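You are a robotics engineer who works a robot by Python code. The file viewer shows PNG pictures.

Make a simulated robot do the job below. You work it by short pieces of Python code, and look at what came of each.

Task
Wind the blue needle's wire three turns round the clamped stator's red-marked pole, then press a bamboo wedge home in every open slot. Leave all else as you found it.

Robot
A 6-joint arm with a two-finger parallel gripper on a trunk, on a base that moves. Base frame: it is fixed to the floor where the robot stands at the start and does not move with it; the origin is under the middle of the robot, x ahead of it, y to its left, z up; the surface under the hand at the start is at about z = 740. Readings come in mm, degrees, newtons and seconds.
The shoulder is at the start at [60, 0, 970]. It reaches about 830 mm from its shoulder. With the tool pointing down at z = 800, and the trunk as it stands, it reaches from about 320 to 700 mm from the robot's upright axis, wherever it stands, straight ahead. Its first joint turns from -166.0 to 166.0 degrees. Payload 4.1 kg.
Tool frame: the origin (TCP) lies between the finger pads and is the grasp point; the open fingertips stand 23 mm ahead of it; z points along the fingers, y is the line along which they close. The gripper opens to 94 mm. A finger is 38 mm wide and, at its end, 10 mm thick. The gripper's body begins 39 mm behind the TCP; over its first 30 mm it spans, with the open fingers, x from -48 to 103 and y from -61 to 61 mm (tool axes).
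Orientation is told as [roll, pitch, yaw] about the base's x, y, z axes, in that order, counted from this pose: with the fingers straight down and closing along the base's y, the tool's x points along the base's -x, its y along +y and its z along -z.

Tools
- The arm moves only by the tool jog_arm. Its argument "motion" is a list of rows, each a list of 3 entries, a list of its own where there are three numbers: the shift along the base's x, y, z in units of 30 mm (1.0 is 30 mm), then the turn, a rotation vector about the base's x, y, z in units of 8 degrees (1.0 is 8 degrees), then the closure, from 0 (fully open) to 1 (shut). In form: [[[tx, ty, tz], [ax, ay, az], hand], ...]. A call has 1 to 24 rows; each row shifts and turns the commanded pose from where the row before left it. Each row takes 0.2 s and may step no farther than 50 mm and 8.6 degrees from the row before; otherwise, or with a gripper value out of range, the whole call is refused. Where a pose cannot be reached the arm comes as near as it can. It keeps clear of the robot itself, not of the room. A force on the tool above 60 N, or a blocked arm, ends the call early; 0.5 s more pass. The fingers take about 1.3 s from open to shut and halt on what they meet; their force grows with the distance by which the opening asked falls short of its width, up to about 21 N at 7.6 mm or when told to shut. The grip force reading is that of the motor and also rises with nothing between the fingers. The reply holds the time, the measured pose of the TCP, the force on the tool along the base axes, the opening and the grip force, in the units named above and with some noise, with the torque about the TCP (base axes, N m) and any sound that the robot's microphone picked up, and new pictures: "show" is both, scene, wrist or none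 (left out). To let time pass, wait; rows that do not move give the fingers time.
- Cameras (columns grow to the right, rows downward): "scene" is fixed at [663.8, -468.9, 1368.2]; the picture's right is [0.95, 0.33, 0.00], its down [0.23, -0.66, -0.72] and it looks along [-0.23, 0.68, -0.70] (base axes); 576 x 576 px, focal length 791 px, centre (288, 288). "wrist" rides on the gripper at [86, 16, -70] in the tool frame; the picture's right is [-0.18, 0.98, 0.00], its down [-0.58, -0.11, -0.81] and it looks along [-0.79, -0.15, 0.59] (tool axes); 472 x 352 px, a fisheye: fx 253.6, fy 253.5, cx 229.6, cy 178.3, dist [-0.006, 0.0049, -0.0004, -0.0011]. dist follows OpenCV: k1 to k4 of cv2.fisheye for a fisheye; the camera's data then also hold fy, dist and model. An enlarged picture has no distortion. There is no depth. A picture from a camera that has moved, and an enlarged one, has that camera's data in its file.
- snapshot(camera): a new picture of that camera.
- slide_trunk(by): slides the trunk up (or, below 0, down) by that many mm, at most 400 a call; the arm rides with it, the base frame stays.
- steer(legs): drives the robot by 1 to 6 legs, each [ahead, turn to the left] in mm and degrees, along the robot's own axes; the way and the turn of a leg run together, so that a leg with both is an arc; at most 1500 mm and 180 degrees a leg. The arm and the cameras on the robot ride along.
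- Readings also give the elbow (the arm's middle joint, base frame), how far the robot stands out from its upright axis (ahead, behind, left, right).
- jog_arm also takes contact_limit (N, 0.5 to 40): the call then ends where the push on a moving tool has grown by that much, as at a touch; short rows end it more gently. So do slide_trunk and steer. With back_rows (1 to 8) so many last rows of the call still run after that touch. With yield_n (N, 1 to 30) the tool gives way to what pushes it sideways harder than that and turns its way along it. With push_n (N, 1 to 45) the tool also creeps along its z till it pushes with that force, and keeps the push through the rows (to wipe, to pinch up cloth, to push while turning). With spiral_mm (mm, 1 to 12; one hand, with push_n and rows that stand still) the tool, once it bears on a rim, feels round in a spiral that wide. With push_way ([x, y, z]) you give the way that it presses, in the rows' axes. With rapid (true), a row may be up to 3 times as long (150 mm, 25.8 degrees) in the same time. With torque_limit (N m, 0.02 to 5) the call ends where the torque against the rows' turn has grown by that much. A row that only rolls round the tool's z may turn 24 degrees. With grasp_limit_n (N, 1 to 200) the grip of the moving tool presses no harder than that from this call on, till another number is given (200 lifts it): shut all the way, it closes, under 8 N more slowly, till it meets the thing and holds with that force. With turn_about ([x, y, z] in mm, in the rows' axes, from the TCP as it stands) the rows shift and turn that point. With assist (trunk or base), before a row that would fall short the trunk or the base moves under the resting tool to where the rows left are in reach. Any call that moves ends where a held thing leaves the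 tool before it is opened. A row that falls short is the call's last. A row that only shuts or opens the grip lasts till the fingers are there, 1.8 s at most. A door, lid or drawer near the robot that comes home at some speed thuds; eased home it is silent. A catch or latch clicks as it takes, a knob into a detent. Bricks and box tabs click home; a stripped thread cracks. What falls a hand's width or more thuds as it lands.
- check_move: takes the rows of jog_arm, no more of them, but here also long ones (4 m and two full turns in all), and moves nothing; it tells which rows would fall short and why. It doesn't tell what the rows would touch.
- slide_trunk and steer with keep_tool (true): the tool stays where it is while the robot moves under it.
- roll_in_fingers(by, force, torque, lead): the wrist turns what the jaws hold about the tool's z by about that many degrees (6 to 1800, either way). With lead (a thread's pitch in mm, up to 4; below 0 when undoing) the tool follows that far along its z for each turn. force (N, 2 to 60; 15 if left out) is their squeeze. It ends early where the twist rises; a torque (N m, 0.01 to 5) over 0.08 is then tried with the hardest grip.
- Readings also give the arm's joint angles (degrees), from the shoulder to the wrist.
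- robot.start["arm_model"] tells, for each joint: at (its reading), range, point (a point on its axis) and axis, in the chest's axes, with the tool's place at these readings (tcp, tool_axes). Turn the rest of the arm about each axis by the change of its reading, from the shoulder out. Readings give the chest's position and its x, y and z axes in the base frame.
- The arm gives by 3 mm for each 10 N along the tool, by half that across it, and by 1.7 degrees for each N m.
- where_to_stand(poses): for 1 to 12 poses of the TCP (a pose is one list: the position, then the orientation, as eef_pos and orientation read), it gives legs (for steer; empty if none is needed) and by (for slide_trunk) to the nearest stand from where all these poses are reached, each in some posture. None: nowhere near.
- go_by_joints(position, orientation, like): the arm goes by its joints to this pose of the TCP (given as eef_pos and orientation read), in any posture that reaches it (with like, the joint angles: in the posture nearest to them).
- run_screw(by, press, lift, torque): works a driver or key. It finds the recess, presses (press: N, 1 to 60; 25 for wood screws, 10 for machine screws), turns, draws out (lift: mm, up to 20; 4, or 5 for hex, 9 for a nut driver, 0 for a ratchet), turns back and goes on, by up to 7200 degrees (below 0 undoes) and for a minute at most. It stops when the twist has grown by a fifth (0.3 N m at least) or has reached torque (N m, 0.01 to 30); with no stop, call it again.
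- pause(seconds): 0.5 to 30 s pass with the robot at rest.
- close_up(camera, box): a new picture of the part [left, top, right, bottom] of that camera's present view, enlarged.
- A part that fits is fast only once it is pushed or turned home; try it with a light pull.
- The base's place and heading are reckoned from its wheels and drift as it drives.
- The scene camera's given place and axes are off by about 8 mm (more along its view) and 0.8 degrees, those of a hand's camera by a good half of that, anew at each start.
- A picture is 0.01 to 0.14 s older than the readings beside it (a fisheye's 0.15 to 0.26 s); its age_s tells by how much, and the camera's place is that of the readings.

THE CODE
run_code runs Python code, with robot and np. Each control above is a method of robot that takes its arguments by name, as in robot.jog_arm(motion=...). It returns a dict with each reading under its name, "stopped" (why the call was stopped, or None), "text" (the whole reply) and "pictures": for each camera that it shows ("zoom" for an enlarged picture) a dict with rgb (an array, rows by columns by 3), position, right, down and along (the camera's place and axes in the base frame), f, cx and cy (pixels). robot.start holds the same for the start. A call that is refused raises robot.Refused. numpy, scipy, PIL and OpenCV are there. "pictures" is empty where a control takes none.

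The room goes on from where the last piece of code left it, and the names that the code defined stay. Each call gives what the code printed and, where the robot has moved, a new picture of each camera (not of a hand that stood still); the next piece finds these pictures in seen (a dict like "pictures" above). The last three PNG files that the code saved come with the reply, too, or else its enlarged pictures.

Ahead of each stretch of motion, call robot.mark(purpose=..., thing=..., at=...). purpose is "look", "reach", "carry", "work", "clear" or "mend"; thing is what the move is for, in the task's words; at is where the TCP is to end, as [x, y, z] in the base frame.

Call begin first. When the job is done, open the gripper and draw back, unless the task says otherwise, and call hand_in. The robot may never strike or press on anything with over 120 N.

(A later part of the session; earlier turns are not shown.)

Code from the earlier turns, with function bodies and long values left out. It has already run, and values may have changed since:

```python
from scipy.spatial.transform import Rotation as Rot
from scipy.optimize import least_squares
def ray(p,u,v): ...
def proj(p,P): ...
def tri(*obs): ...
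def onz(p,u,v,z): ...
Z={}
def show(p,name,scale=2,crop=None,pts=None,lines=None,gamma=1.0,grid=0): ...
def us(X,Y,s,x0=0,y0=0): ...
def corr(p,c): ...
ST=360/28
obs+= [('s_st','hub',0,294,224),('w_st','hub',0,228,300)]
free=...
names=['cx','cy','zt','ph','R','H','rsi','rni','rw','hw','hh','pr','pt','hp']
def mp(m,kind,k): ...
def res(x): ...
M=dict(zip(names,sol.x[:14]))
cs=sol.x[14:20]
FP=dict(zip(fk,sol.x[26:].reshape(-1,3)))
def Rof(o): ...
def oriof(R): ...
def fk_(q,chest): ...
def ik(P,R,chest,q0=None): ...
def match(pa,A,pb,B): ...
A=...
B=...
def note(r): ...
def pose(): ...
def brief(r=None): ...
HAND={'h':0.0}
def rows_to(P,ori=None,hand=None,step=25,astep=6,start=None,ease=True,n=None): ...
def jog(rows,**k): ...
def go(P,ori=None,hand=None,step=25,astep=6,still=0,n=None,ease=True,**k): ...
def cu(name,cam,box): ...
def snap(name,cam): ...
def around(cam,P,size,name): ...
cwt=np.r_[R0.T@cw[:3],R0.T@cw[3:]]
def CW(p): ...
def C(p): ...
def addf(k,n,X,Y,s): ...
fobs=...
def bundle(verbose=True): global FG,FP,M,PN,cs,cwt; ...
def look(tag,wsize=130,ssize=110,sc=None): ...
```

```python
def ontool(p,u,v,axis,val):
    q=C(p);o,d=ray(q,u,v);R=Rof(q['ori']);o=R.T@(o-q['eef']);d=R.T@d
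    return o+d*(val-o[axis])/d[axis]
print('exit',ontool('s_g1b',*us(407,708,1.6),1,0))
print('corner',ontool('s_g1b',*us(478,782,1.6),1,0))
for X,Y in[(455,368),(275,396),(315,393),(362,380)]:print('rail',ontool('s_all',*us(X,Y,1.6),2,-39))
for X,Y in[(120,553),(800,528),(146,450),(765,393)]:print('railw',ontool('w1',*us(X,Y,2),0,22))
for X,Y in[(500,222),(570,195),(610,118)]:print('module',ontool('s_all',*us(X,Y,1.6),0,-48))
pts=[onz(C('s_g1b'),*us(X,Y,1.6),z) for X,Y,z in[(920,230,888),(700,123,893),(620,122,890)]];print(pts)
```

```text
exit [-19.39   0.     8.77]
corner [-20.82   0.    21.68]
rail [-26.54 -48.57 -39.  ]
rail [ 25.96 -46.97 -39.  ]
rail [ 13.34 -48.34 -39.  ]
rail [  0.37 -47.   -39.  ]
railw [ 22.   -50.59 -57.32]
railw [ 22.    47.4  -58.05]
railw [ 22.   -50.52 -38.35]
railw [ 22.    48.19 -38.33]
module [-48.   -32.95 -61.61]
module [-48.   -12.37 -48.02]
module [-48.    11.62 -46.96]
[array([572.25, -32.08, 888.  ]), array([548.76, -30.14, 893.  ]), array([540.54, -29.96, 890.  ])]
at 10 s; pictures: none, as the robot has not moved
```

```python
from scipy.interpolate import PchipInterpolator
EX=np.array([-19,0,8.8])
def exitp():
    P,R=pose();return P+R@EX
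def frame():
    a=np.radians(M['ph']);e=np.array([np.cos(a),np.sin(a),0]);t=np.array([-e[1],e[0],0]);return np.array([M['cx'],M['cy'],M['zt']]),np.stack([e,t,[0,0,1]],1)
def W(u,v,w):
    c,F=frame();return c+F@np.array([u,v,w],float)
def L(P):
    c,F=frame();return F.T@(np.array(P)-c)
def pol(r,deg,w): return W(r*np.cos(np.radians(deg)),r*np.sin(np.radians(deg)),w)
def path_rows(way,oris=None,step=12,hand=None,off=None,astep=6):
    off=EX if off is None else np.array(off,float)
    P,R=pose();pts=np.array([P+R@off]+[np.array(w,float) for w in way])
    o0=oriof(R);O=[o0]
    for i in range(len(way)): O.append(O[-1] if oris is None or oris[i] is None else np.array(oris[i],float))
    O=np.array(O)
    seg=np.maximum(np.linalg.norm(np.diff(pts,axis=0),axis=1),np.linalg.norm(np.diff(O,axis=0),axis=1)*step/astep)+1e-6
    s=np.r_[0,np.cumsum(seg)];f=PchipInterpolator(s,pts);g=PchipInterpolator(s,O)
    n=int(np.ceil(s[-1]/step))+(1 if s[-1]>2*step else 0)
    w=np.ones(n)
    if n>2: w[0]=w[-1]=0.5
    ss=np.r_[0,np.cumsum(w)]/w.sum()*s[-1]
    Rs=[Rof(g(x)) for x in ss];Rs[0]=R;T=[f(x)-r@off for x,r in zip(ss,Rs)]
    h=HAND['h'] if hand is None else hand
    return [[list(map(float,(T[i+1]-T[i])/30)),list(map(float,np.degrees(Rot.from_matrix(Rs[i+1]@Rs[i].T).as_rotvec())/8)),float(h)] for i in range(n)]
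def lead(way,oris=None,step=12,still=0,hand=None,off=None,**k):
    rows=path_rows(way,oris,step,hand,off);rows+=[[[0,0,0],[0,0,0],rows[-1][2]]]*still
    for i in range(0,len(rows),24):
        r=jog(rows[i:i+24],**k)
        if r['stopped']:break
    brief();print('exit local',L(exitp()),'base',exitp());return r
robot.mark(purpose='work',thing="the blue needle's wire",at=list(map(float,pol(175,ST,14)-Rof([0,-35,0])@EX)))
lead([[477,-45,810],[458,-62,860],pol(158,ST,16)],step=18)
lead([pol(178,ST,14)],step=4,contact_limit=1.5,still=2)
cu('s_a','scene',[230,290,410,470]);show(Z['s_a'],'a',1.6,gamma=.8)
```

```text
t 12.8 pos [435.2, -84.1, 884.3] ori [0.1, -35.3, 0.0] F [-1.0, 0.2, 0.0] w 0.1 g 16.3 q [17.1, -16.2, 0.0, 114.5, 13.2, 48.4, -22.9] stop None
exit local [155.05  35.89  14.27] base [455.79 -84.08 888.1 ]
t 14.6 pos [420.4, -88.8, 883.9] ori [0.0, -35.3, 0.1] F [1.3, 0.4, 0.3] w 0.1 g 16.7 q [19.0, -18.6, 0.0, 116.6, 14.4, 49.1, -25.3] stop stopped in row 6: the force on the tool changed by as much as was asked; the commanded pose now lies on the row's line, as far along as the tool got
exit local [170.12  39.6   13.87] base [440.99 -88.76 887.7 ]
at 15 s; pictures: scene, wrist, a.png
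```

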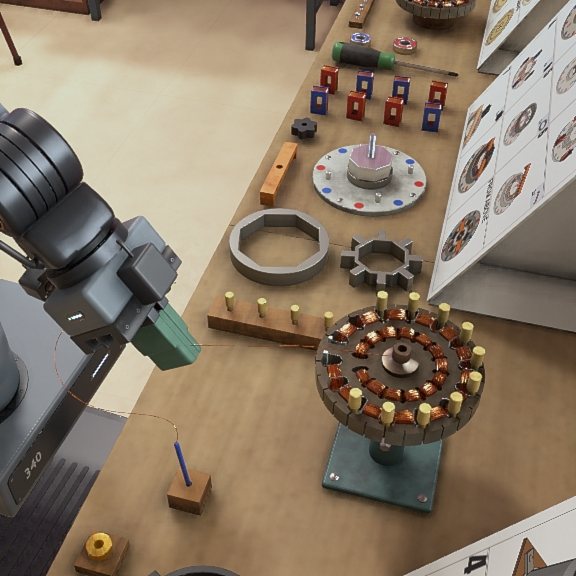

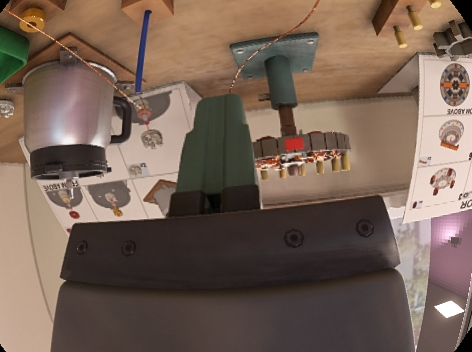

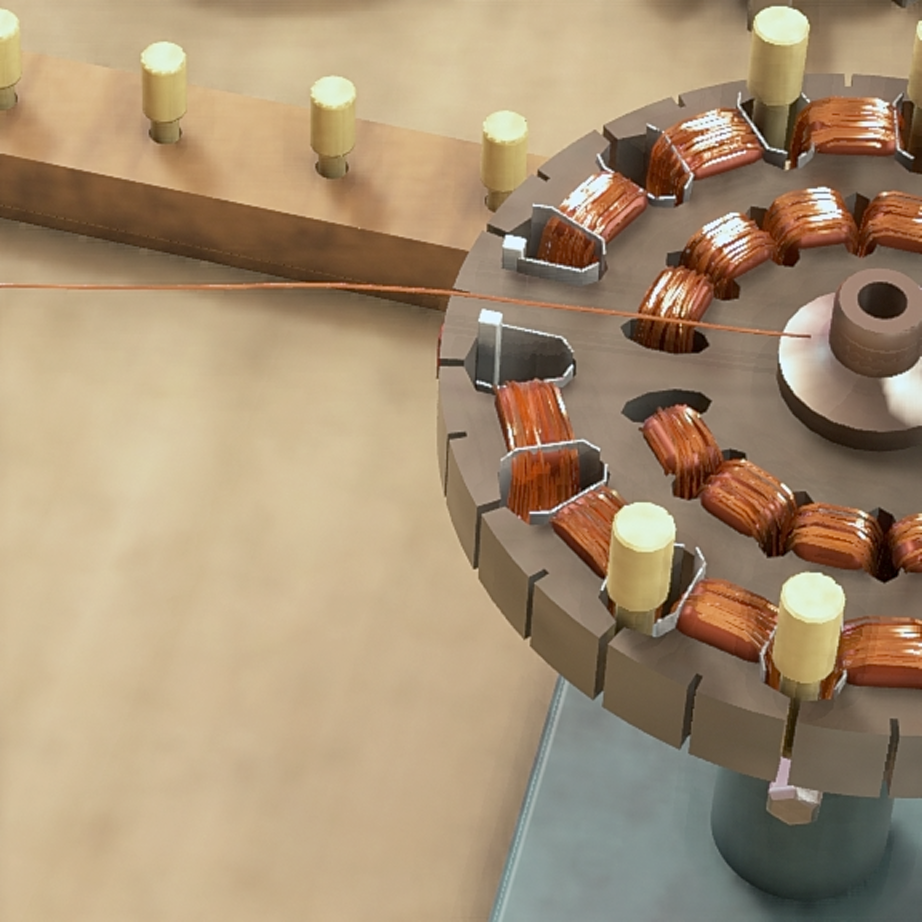

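```python
r=note(robot.pause(seconds=1.0));brief();print(r['moment'])
around('scene',exitp(),96,'s_e');show(Z['s_e'],'a',1.6,gamma=.8,pts=proj(C('s_e'),exitp()))
cu('s_a','scene',[180,240,410,470]);show(Z['s_a'],'b',1.8,gamma=.8,lines=[proj(C('s_a'),np.array([exitp(),FP['anchor']]))])
cu('s_n','scene',[40,320,240,520]);show(Z['s_n'],'c',1.6,gamma=.8)
```

```text
t 15.6 pos [420.5, -88.9, 883.9] ori [0.0, -35.3, 0.0] F [1.6, 0.2, 0.8] w 0.1 g 16.3 q [19.0, -18.6, 0.0, 116.6, 14.4, 49.1, -25.3] stop None
[0.01, -0.01, 0.03]
at 16 s; pictures: scene, wrist, a.png, b.png, c.png
```

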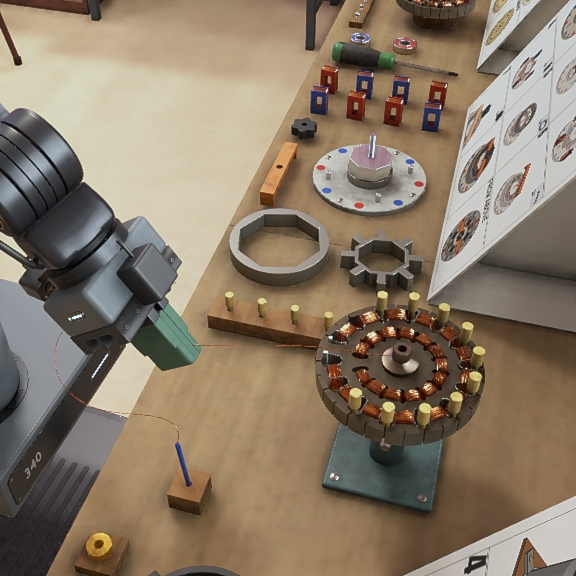

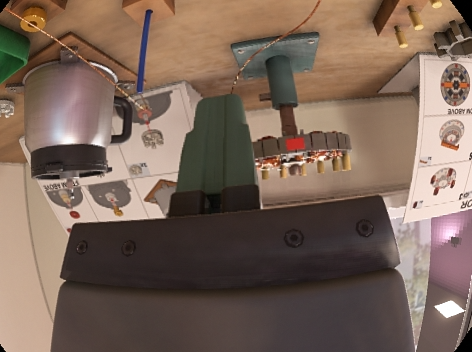

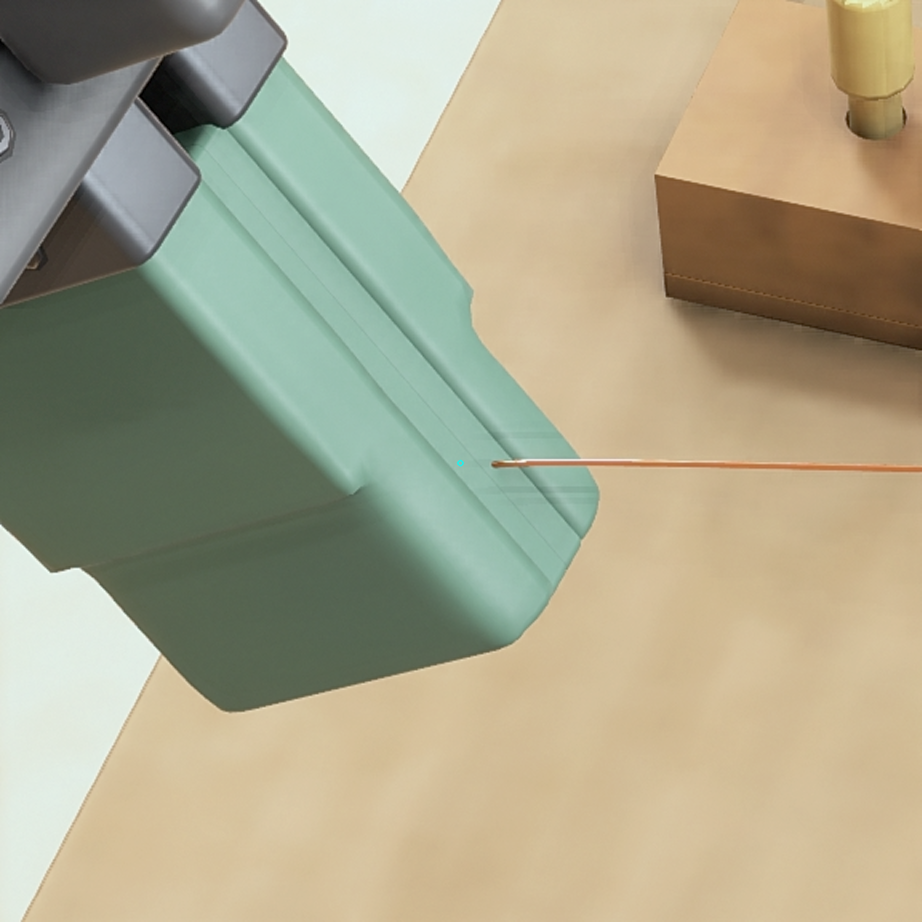

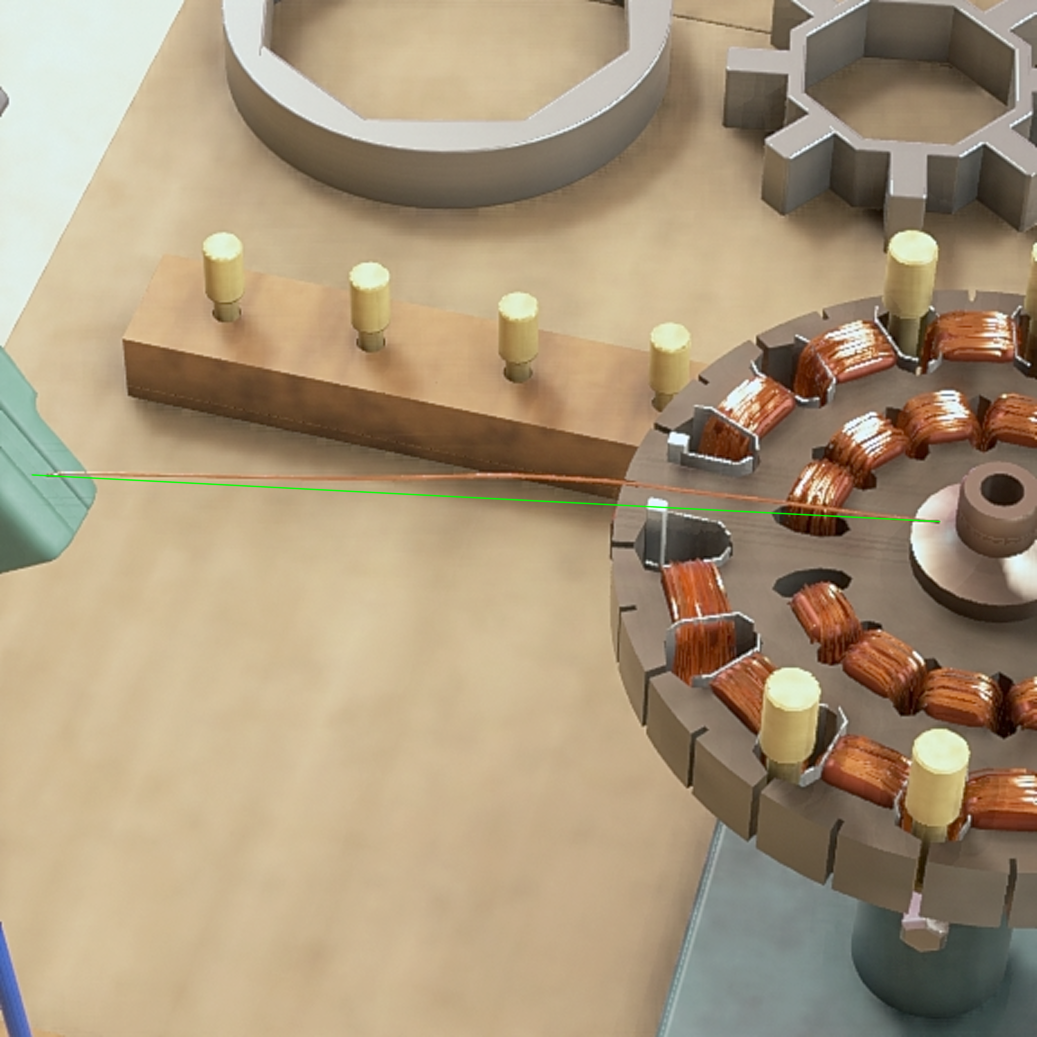

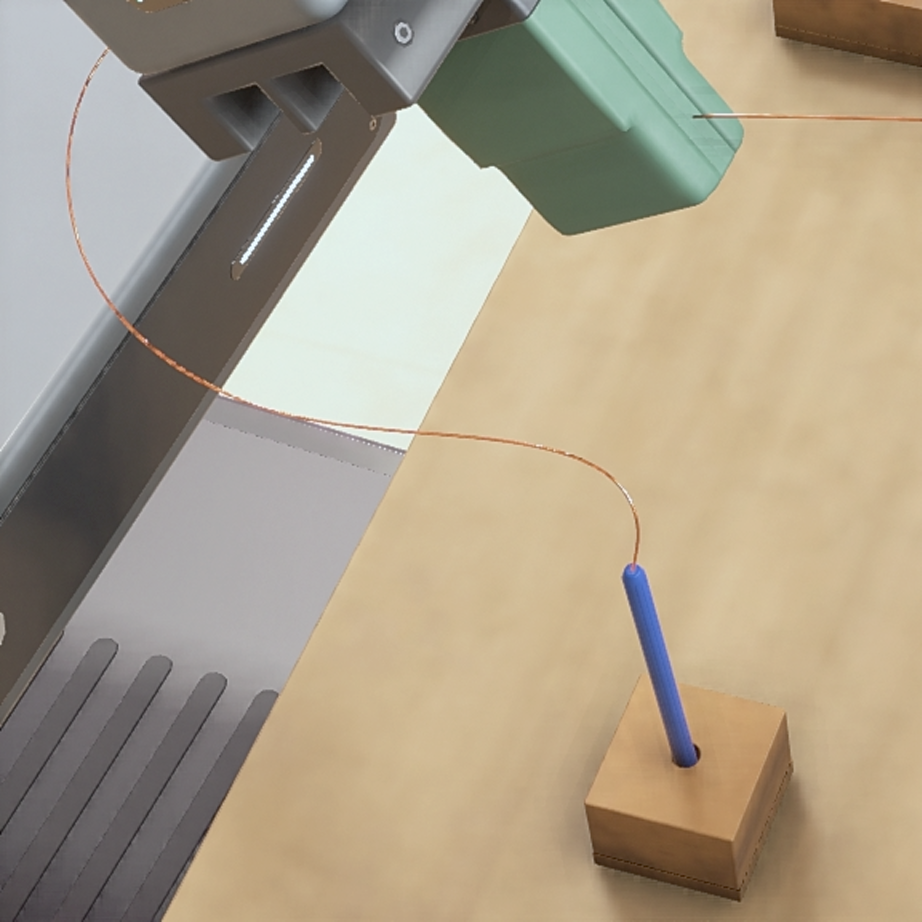

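```python
zt=M['zt']
def lz(n,X,Y,s,w): return L(onz(C(n),*us(X,Y,s),M['zt']+w))
print('A inner tip',lz('s_pole2',664,556,1.6,0),'slit edges',lz('s_pole2',151,538,1.6,0),lz('s_pole2',151,567,1.6,0),lz('s_pole2',243,540,1.6,0),lz('s_pole2',243,568,1.6,0))
print('shoe corner',lz('s_pole2',290,460,1.6,0),lz('s_pole2',287,657,1.6,0))
print('B liner base',lz('s_pole2',441,213,1.6,0),lz('s_pole2',680,266,1.6,0),lz('s_pole2',748,244,1.6,0),'post base',lz('s_pole2',387,205,1.6,0))
def tl(*o): 
    X,e=tri(*[(C(n),)+us(a,b,s) for n,a,b,s in o]);return L(X),e
print('B liner top',tl(('s_pole2',688,209,1.6),('w_pole2',574,561,2)),tl(('s_pole2',748,181,1.6),('w_pole2',607,569,2)))
print('A liner top',tl(('s_pole2',612,459,1.6),('w_pole2',410,579,2)),tl(('s_pole2',651,511,1.6),('w_pole2',392,600,2)))
print('post A top',[lz('s_pole2',X,Y,1.6,5.2) for X,Y in[(313,354),(386,369),(372,410),(297,395)]])
print('post B top',[lz('s_pole2',X,Y,1.6,5.2) for X,Y in[(403,74),(476,90),(462,133),(388,117)]])
print('anchor',L(FP['anchor']))
for X,Y in[(369,312),(525,287)]:
    o,d=ray(C('w1_pole'),*us(X,Y,2));o=L(o);d=frame()[1].T@d;print('lower post',o+d*(61-o[0])/d[0])
print('inner slots',[lz('s_pole',X,Y,1,0) for X,Y in[(308,266),(412,283),(308,364),(414,350)]])
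```

```text
A inner tip [45.98  9.57  0.  ] slit edges [67.42 14.64  0.  ] [67.02 16.22 -0.  ] [63.59 13.66  0.  ] [63.21 15.19  0.  ]
shoe corner [62.72  8.71  0.  ] [60.21 19.49  0.  ]
B liner base [59.74 -6.96  0.  ] [48.97 -6.81  0.  ] [46.39 -8.88  0.  ] post base [62.13 -6.76  0.  ]
B liner top (array([48.77, -7.25,  3.49]), [0.18, 0.18]) (array([46.73, -9.59,  3.29]), [0.02, 0.02])
A liner top (array([48.96,  7.01,  2.59]), [0.04, 0.04]) (array([46.72,  9.4 ,  2.54]), [0.01, 0.01])
post A top [array([62.32,  7.02,  5.2 ]), array([59.1 ,  6.99,  5.2 ]), array([59.14,  9.41,  5.2 ]), array([62.43,  9.47,  5.2 ])]
post B top [array([62.38, -9.85,  5.2 ]), array([59.09, -9.81,  5.2 ]), array([59.1 , -7.18,  5.2 ]), array([62.42, -7.2 ,  5.2 ])]
anchor [10.28 -0.13  7.36]
lower post [ 61.     7.87 -22.06]
lower post [ 61.    -8.98 -22.2 ]
inner slots [array([40.55,  0.56,  0.  ]), array([26.07, -0.36,  0.  ]), array([36.81, 17.73,  0.  ]), array([23.43, 11.35,  0.  ])]
at 16 s; pictures: none, as the robot has not moved
```

```python
EX=np.array([-20.7,0,10.])
an=L(FP['anchor']);Ltot=np.linalg.norm(L(exitp())-an);print(Ltot)
def dirv(az,el):
    a,e=np.radians([az,el]);return np.array([np.cos(a)*np.cos(e),np.sin(a)*np.cos(e),np.sin(e)])
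P1=np.array([46,9.7,0.3]);s1=np.linalg.norm(P1-an)
way=[W(*(an+(Ltot+.1)*dirv(15.1,-2))),W(*(an+(Ltot+.1)*dirv(15.1,-7))),W(*(an+(Ltot+.1)*dirv(15.2,-10.5))),W(*(P1+(Ltot-s1)*dirv(15.3,-18)))]
robot.mark(purpose='work',thing="the blue needle's wire",at=list(map(float,way[-1]-Rof([0,-35,0])@EX)))
lead(way,step=5,contact_limit=7,still=3)
def slot(tag,box=(296,326,366,396),f='a',sc=1.6):
    cu('s_'+tag,'scene',box);show(Z['s_'+tag],f,sc,gamma=.8)
slot('d1');cu('s_a','scene',[170,260,410,500]);show(Z['s_a'],'b',1.6,gamma=.8)
```

```text
162.80379050279316
t 18.8 pos [427.5, -88.4, 832.5] ori [0.0, -35.4, 0.0] F [3.7, 2.0, 1.1] w 0.1 g 15.8 q [18.5, -16.2, 0.0, 123.5, 16.8, 39.9, -28.3] stop None
exit local [160.94  39.83 -37.48] base [450.17 -88.4  836.34]
at 19 s; pictures: scene, wrist, a.png, b.png
```

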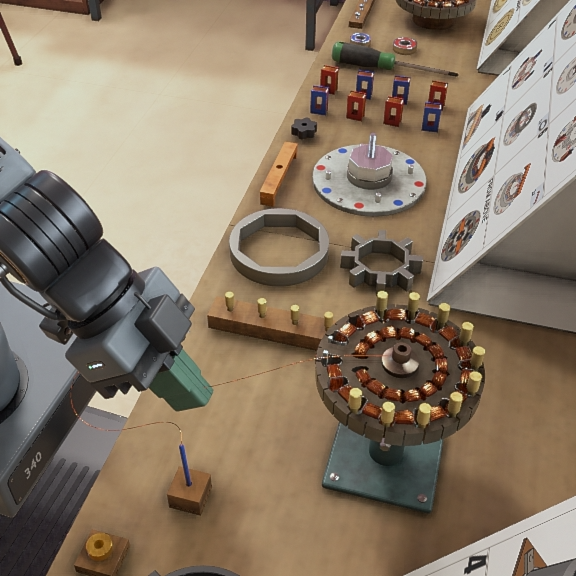

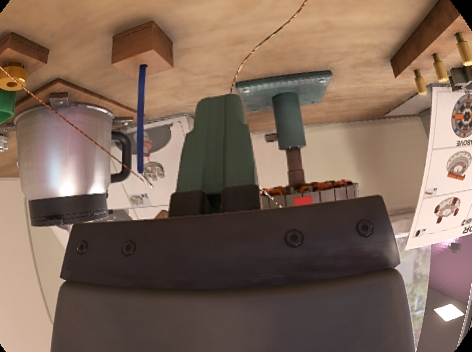

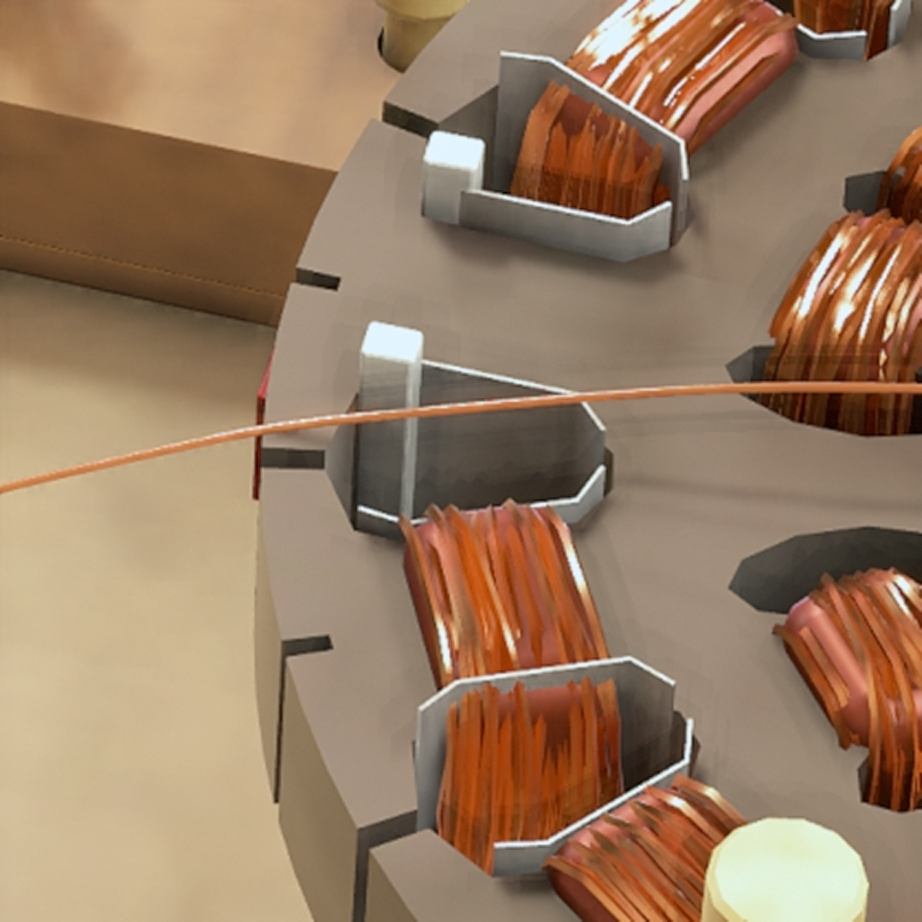

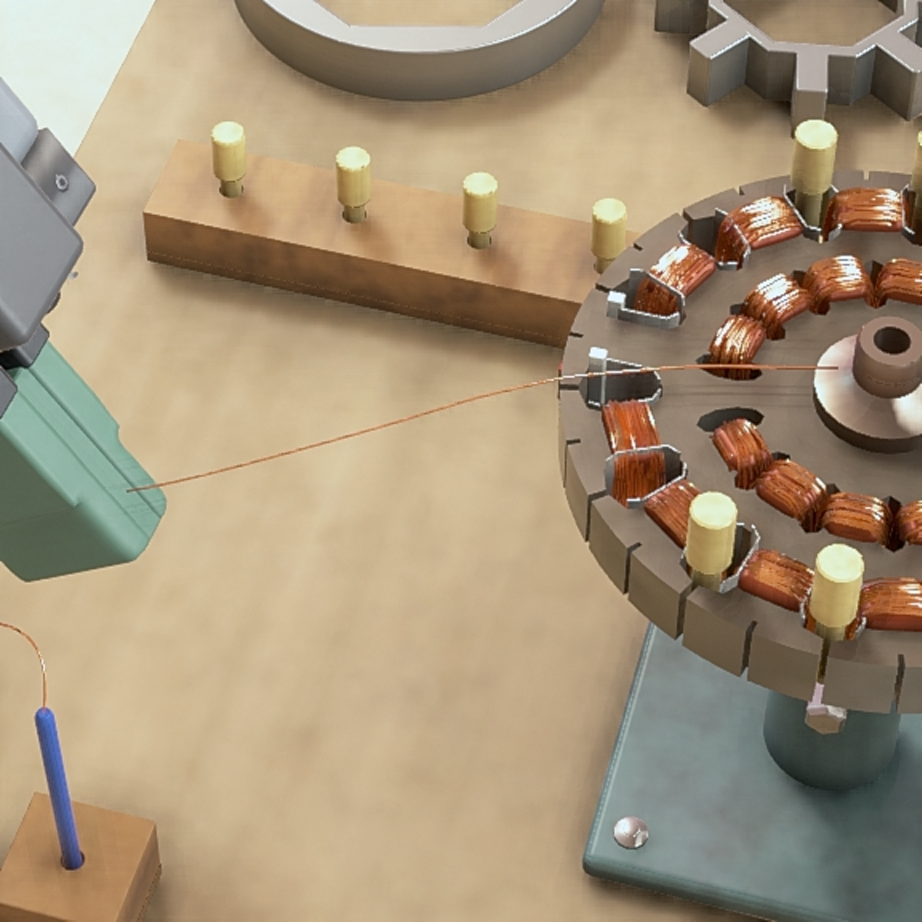

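```python
cu('w_d1','wrist',[255,165,325,235]);show(Z['w_d1'],'a',2,gamma=.8)
print(lz('s_d1',262,430,1.6,0.3),lz('s_d1',262,430,1.6,1.0),lz('s_d1',262,458,1.6,0))
```

```text
[67.71 13.45  0.3 ] [67.58 14.04  1.  ] [67.2  15.43  0.  ]
at 19 s; pictures: a.png
```

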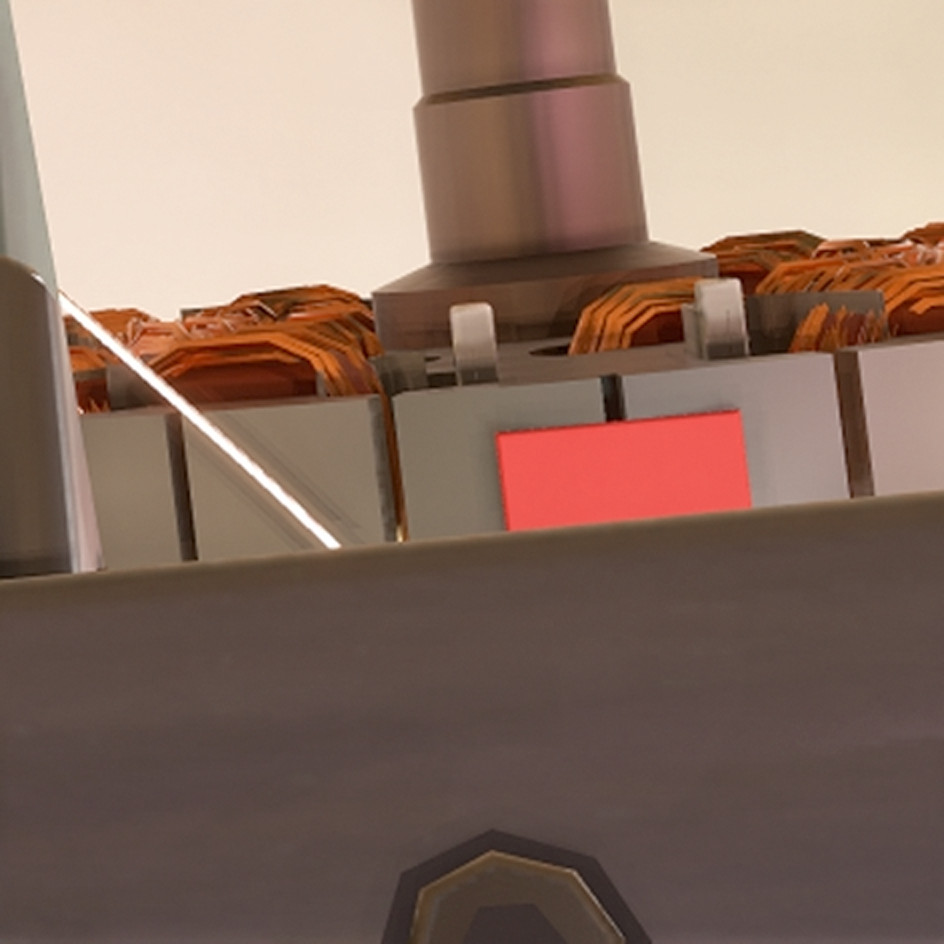

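```python
def cut(pa,ptsA,pb,b0,b1):
    o,d0=ray(pb,*b0);_,d1=ray(pb,*b1);n=np.cross(d0,d1);out=[]
    for a in ptsA:
        oa,da=ray(pa,*a);out.append(L(oa+da*np.dot(o-oa,n)/np.dot(da,n)))
    return np.array(out)
print(cut(C('s_d1'),[us(X,Y,1.6) for X,Y in[(0,489),(100,465),(200,442),(262,430),(330,420)]],C('w_d1'),us(200,425,2),us(336,545,2)))
q=C('w_d1');pp=proj(q,np.array([mp(M,'ob',1),mp(M,'ot',1),mp(M,'ob',0),mp(M,'ob',-1),mp(M,'ob',2)]));print(pp*2+.5)
```

```text
[[83.69 16.98 -6.58]
 [77.61 15.41 -4.05]
 [71.56 13.9  -1.59]
 [67.79 13.06 -0.17]
 [63.64 12.27  1.24]]
[[373.28 406.61]
 [399.86 634.84]
 [602.88 386.16]
 [835.22 361.78]
 [167.2  421.53]]
at 19 s; pictures: none, as the robot has not moved
```

```python
e=L(exitp());pv=np.array([67.6,13.4,.3]);d=e-pv;Lf=np.linalg.norm(d);az=np.degrees(np.arctan2(d[1],d[0]));el=np.degrees(np.arcsin(d[2]/Lf));print(Lf,az,el)
way=[W(*(pv+Lf*dirv(az+4,el))),W(*(pv+(Lf+.2)*dirv(az+8,el)))]
robot.mark(purpose='work',thing="the blue needle's wire",at=list(map(float,way[-1]-Rof([0,-35,0])@EX)))
lead(way,step=4,contact_limit=5,still=3)
slot('d2');cu('w_d2','wrist',[255,165,335,245]);show(Z['w_d2'],'b',2,gamma=.8)
```

```text
104.11209469603756 15.811724166107917 -21.27961575404819
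t 20.8 pos [433.1, -101.9, 832.7] ori [0.0, -35.4, 0.1] F [1.8, 2.4, 1.1] w 0.1 g 16.4 q [20.7, -14.5, 0.0, 122.0, 18.5, 40.4, -31.4] stop None
exit local [156.23  53.63 -37.28] base [ 455.77 -101.86  836.54]
at 21 s; pictures: scene, wrist, a.png, b.png
```

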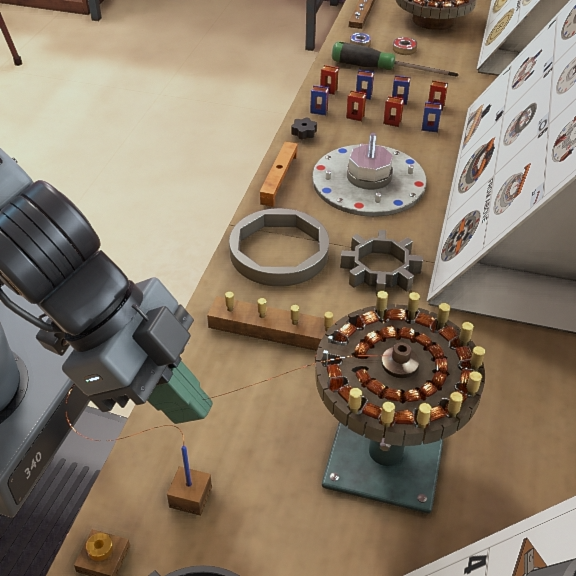

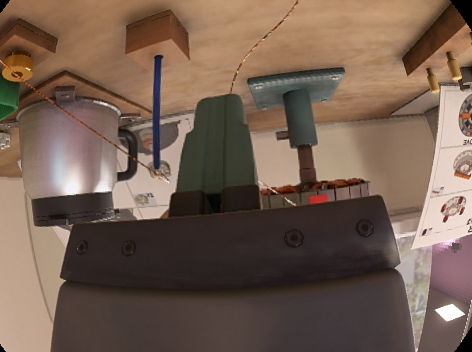

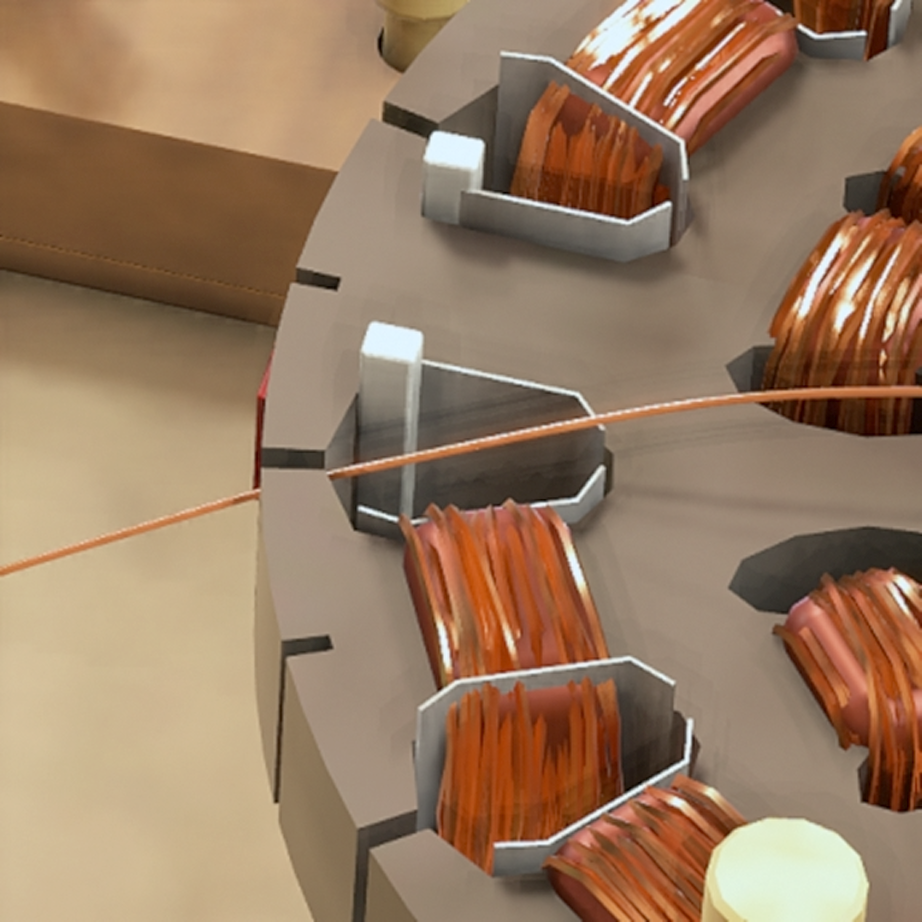

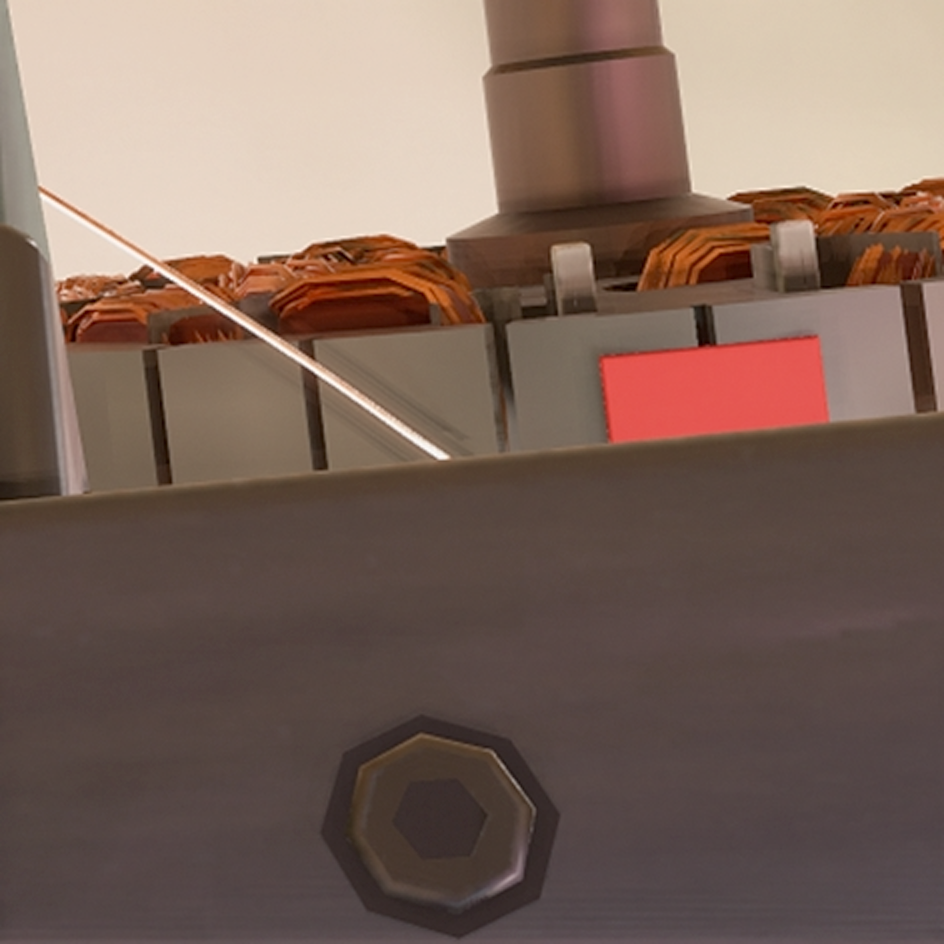

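```python
P1=np.array([47,9.3,3.2]);sl=np.array([67.3,15.9,-2.5]);Lf=np.linalg.norm(sl-P1)+np.linalg.norm(L(exitp())-sl);print(Lf)
way=[W(*(P1+(Lf-.3)*dirv(17.5,-23))),W(*(P1+(Lf-.3)*dirv(15.5,-29)))]
robot.mark(purpose='work',thing="the blue needle's wire",at=list(map(float,way[-1]-Rof([0,-35,0])@EX)))
lead(way,step=5,contact_limit=6,still=2)
slot('d3')
robot.mark(purpose='reach',thing="the blue needle's wire",at=list(map(float,W(*(P1+100*dirv(15.5,-29)))-Rof([0,-35,0])@EX)))
jog([[[0,0,0],[0,0,0],0.8]]);brief()
cu('s_a','scene',[170,280,370,480]);show(Z['s_a'],'b',1.6,gamma=.8)
cu('w_a','wrist',[150,50,330,230]);show(Z['w_a'],'c',2,gamma=.8)
```

```text
124.77138159614555
t 22.8 pos [436.9, -86.6, 812.4] ori [0.0, -35.4, 0.0] F [2.8, 0.6, 1.9] w 0.1 g 16.0 q [17.6, -13.9, 0.0, 125.0, 17.3, 36.1, -28.7] stop None
exit local [151.45  38.65 -57.58] base [459.57 -86.6  816.24]
t 23.6 pos [436.9, -86.5, 812.4] ori [-0.3, -35.0, 0.2] F [0.6, 0.3, -0.4] w 18.9 g 0.2 q [17.4, -13.7, 0.0, 124.7, 16.5, 36.5, -27.9] stop None
at 25 s; pictures: scene, wrist, a.png, b.png, c.png
```

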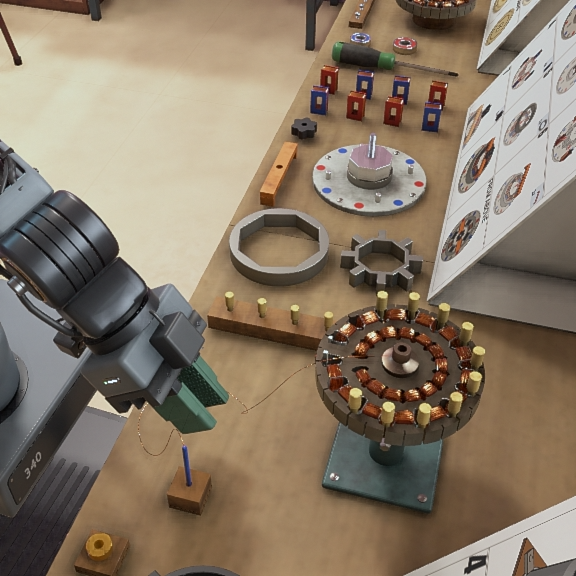

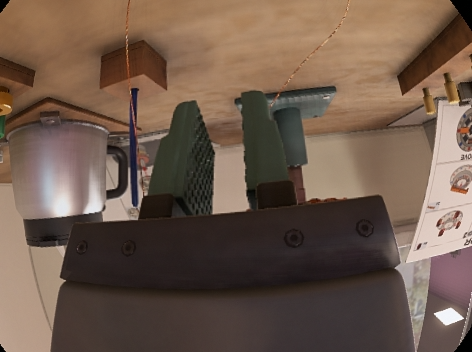

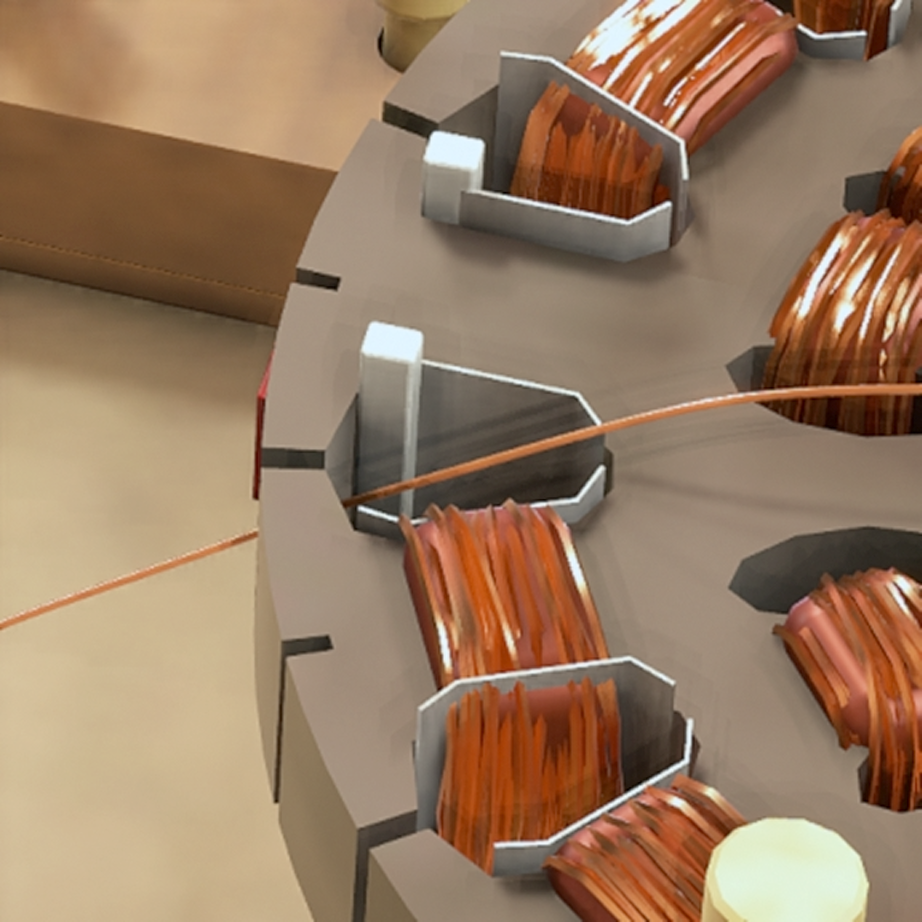

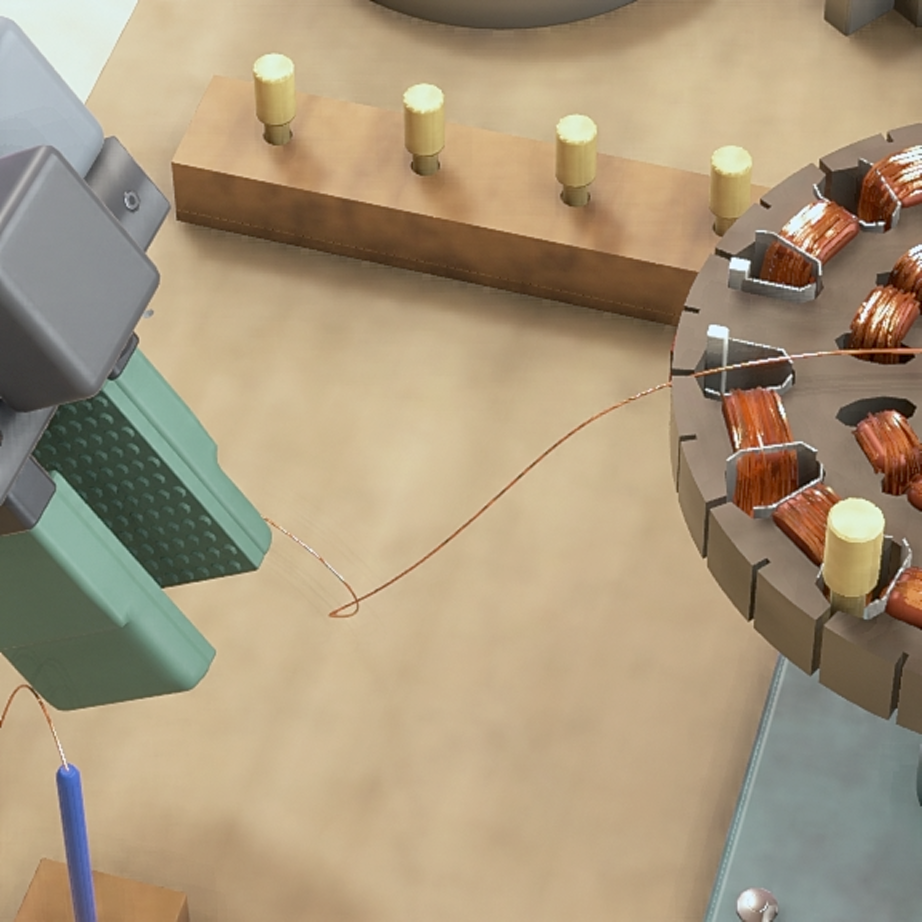

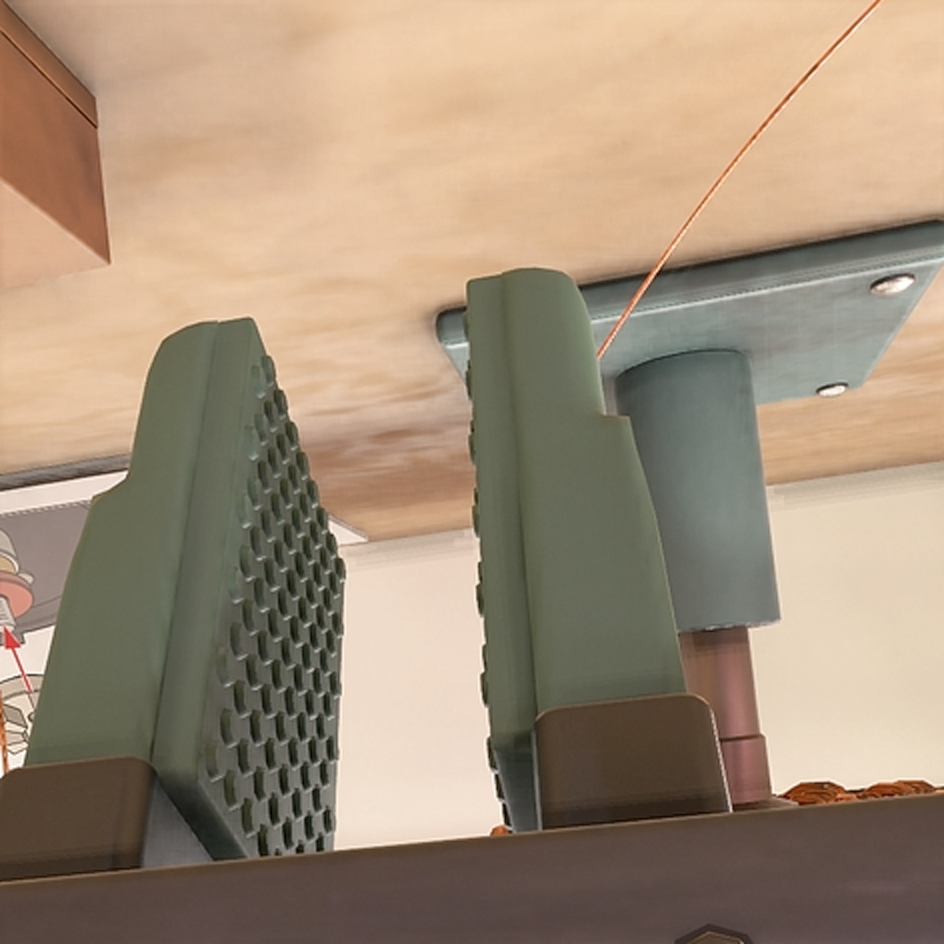

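```python
slot('d4');cu('s_b','scene',[225,335,335,445]);show(Z['s_b'],'b',1.6,gamma=.8)
snap('w3','wrist');show(Z['w3'],'c',2.5,gamma=.8)
def onsphere(p,u,v,c,r):
    o,d=ray(p,u,v);b=np.dot(d,o-c);D=b*b-np.dot(o-c,o-c)+r*r
    return [o+d*(-b+s*np.sqrt(max(D,0))) for s in(-1,1)]
for rr in(99,101): print(onsphere(C('s_a'),*us(331,614,1.6),W(67.3,15.5,-.5),rr))
A=[us(X,Y,1.6) for X,Y in[(357,606),(350,590),(320,556),(270,520)]];B=[us(X,Y,2) for X,Y in[(560,440),(600,357),(650,280),(740,156),(800,85),(878,0)]]
print(match(C('s_a'),A,C('w_a'),B))
```

```text
[array([ 513.34, -147.92,  903.23]), array([480.87, -76.06, 797.59])]
[array([ 514.07, -149.54,  905.6 ]), array([480.14, -74.44, 795.21])]
[[array([477.54, -55.72, 773.01])], [array([471.93, -46.11, 763.85])], [array([460.39, -34.7 , 756.22])], []]
at 25 s; pictures: a.png, b.png, c.png
```

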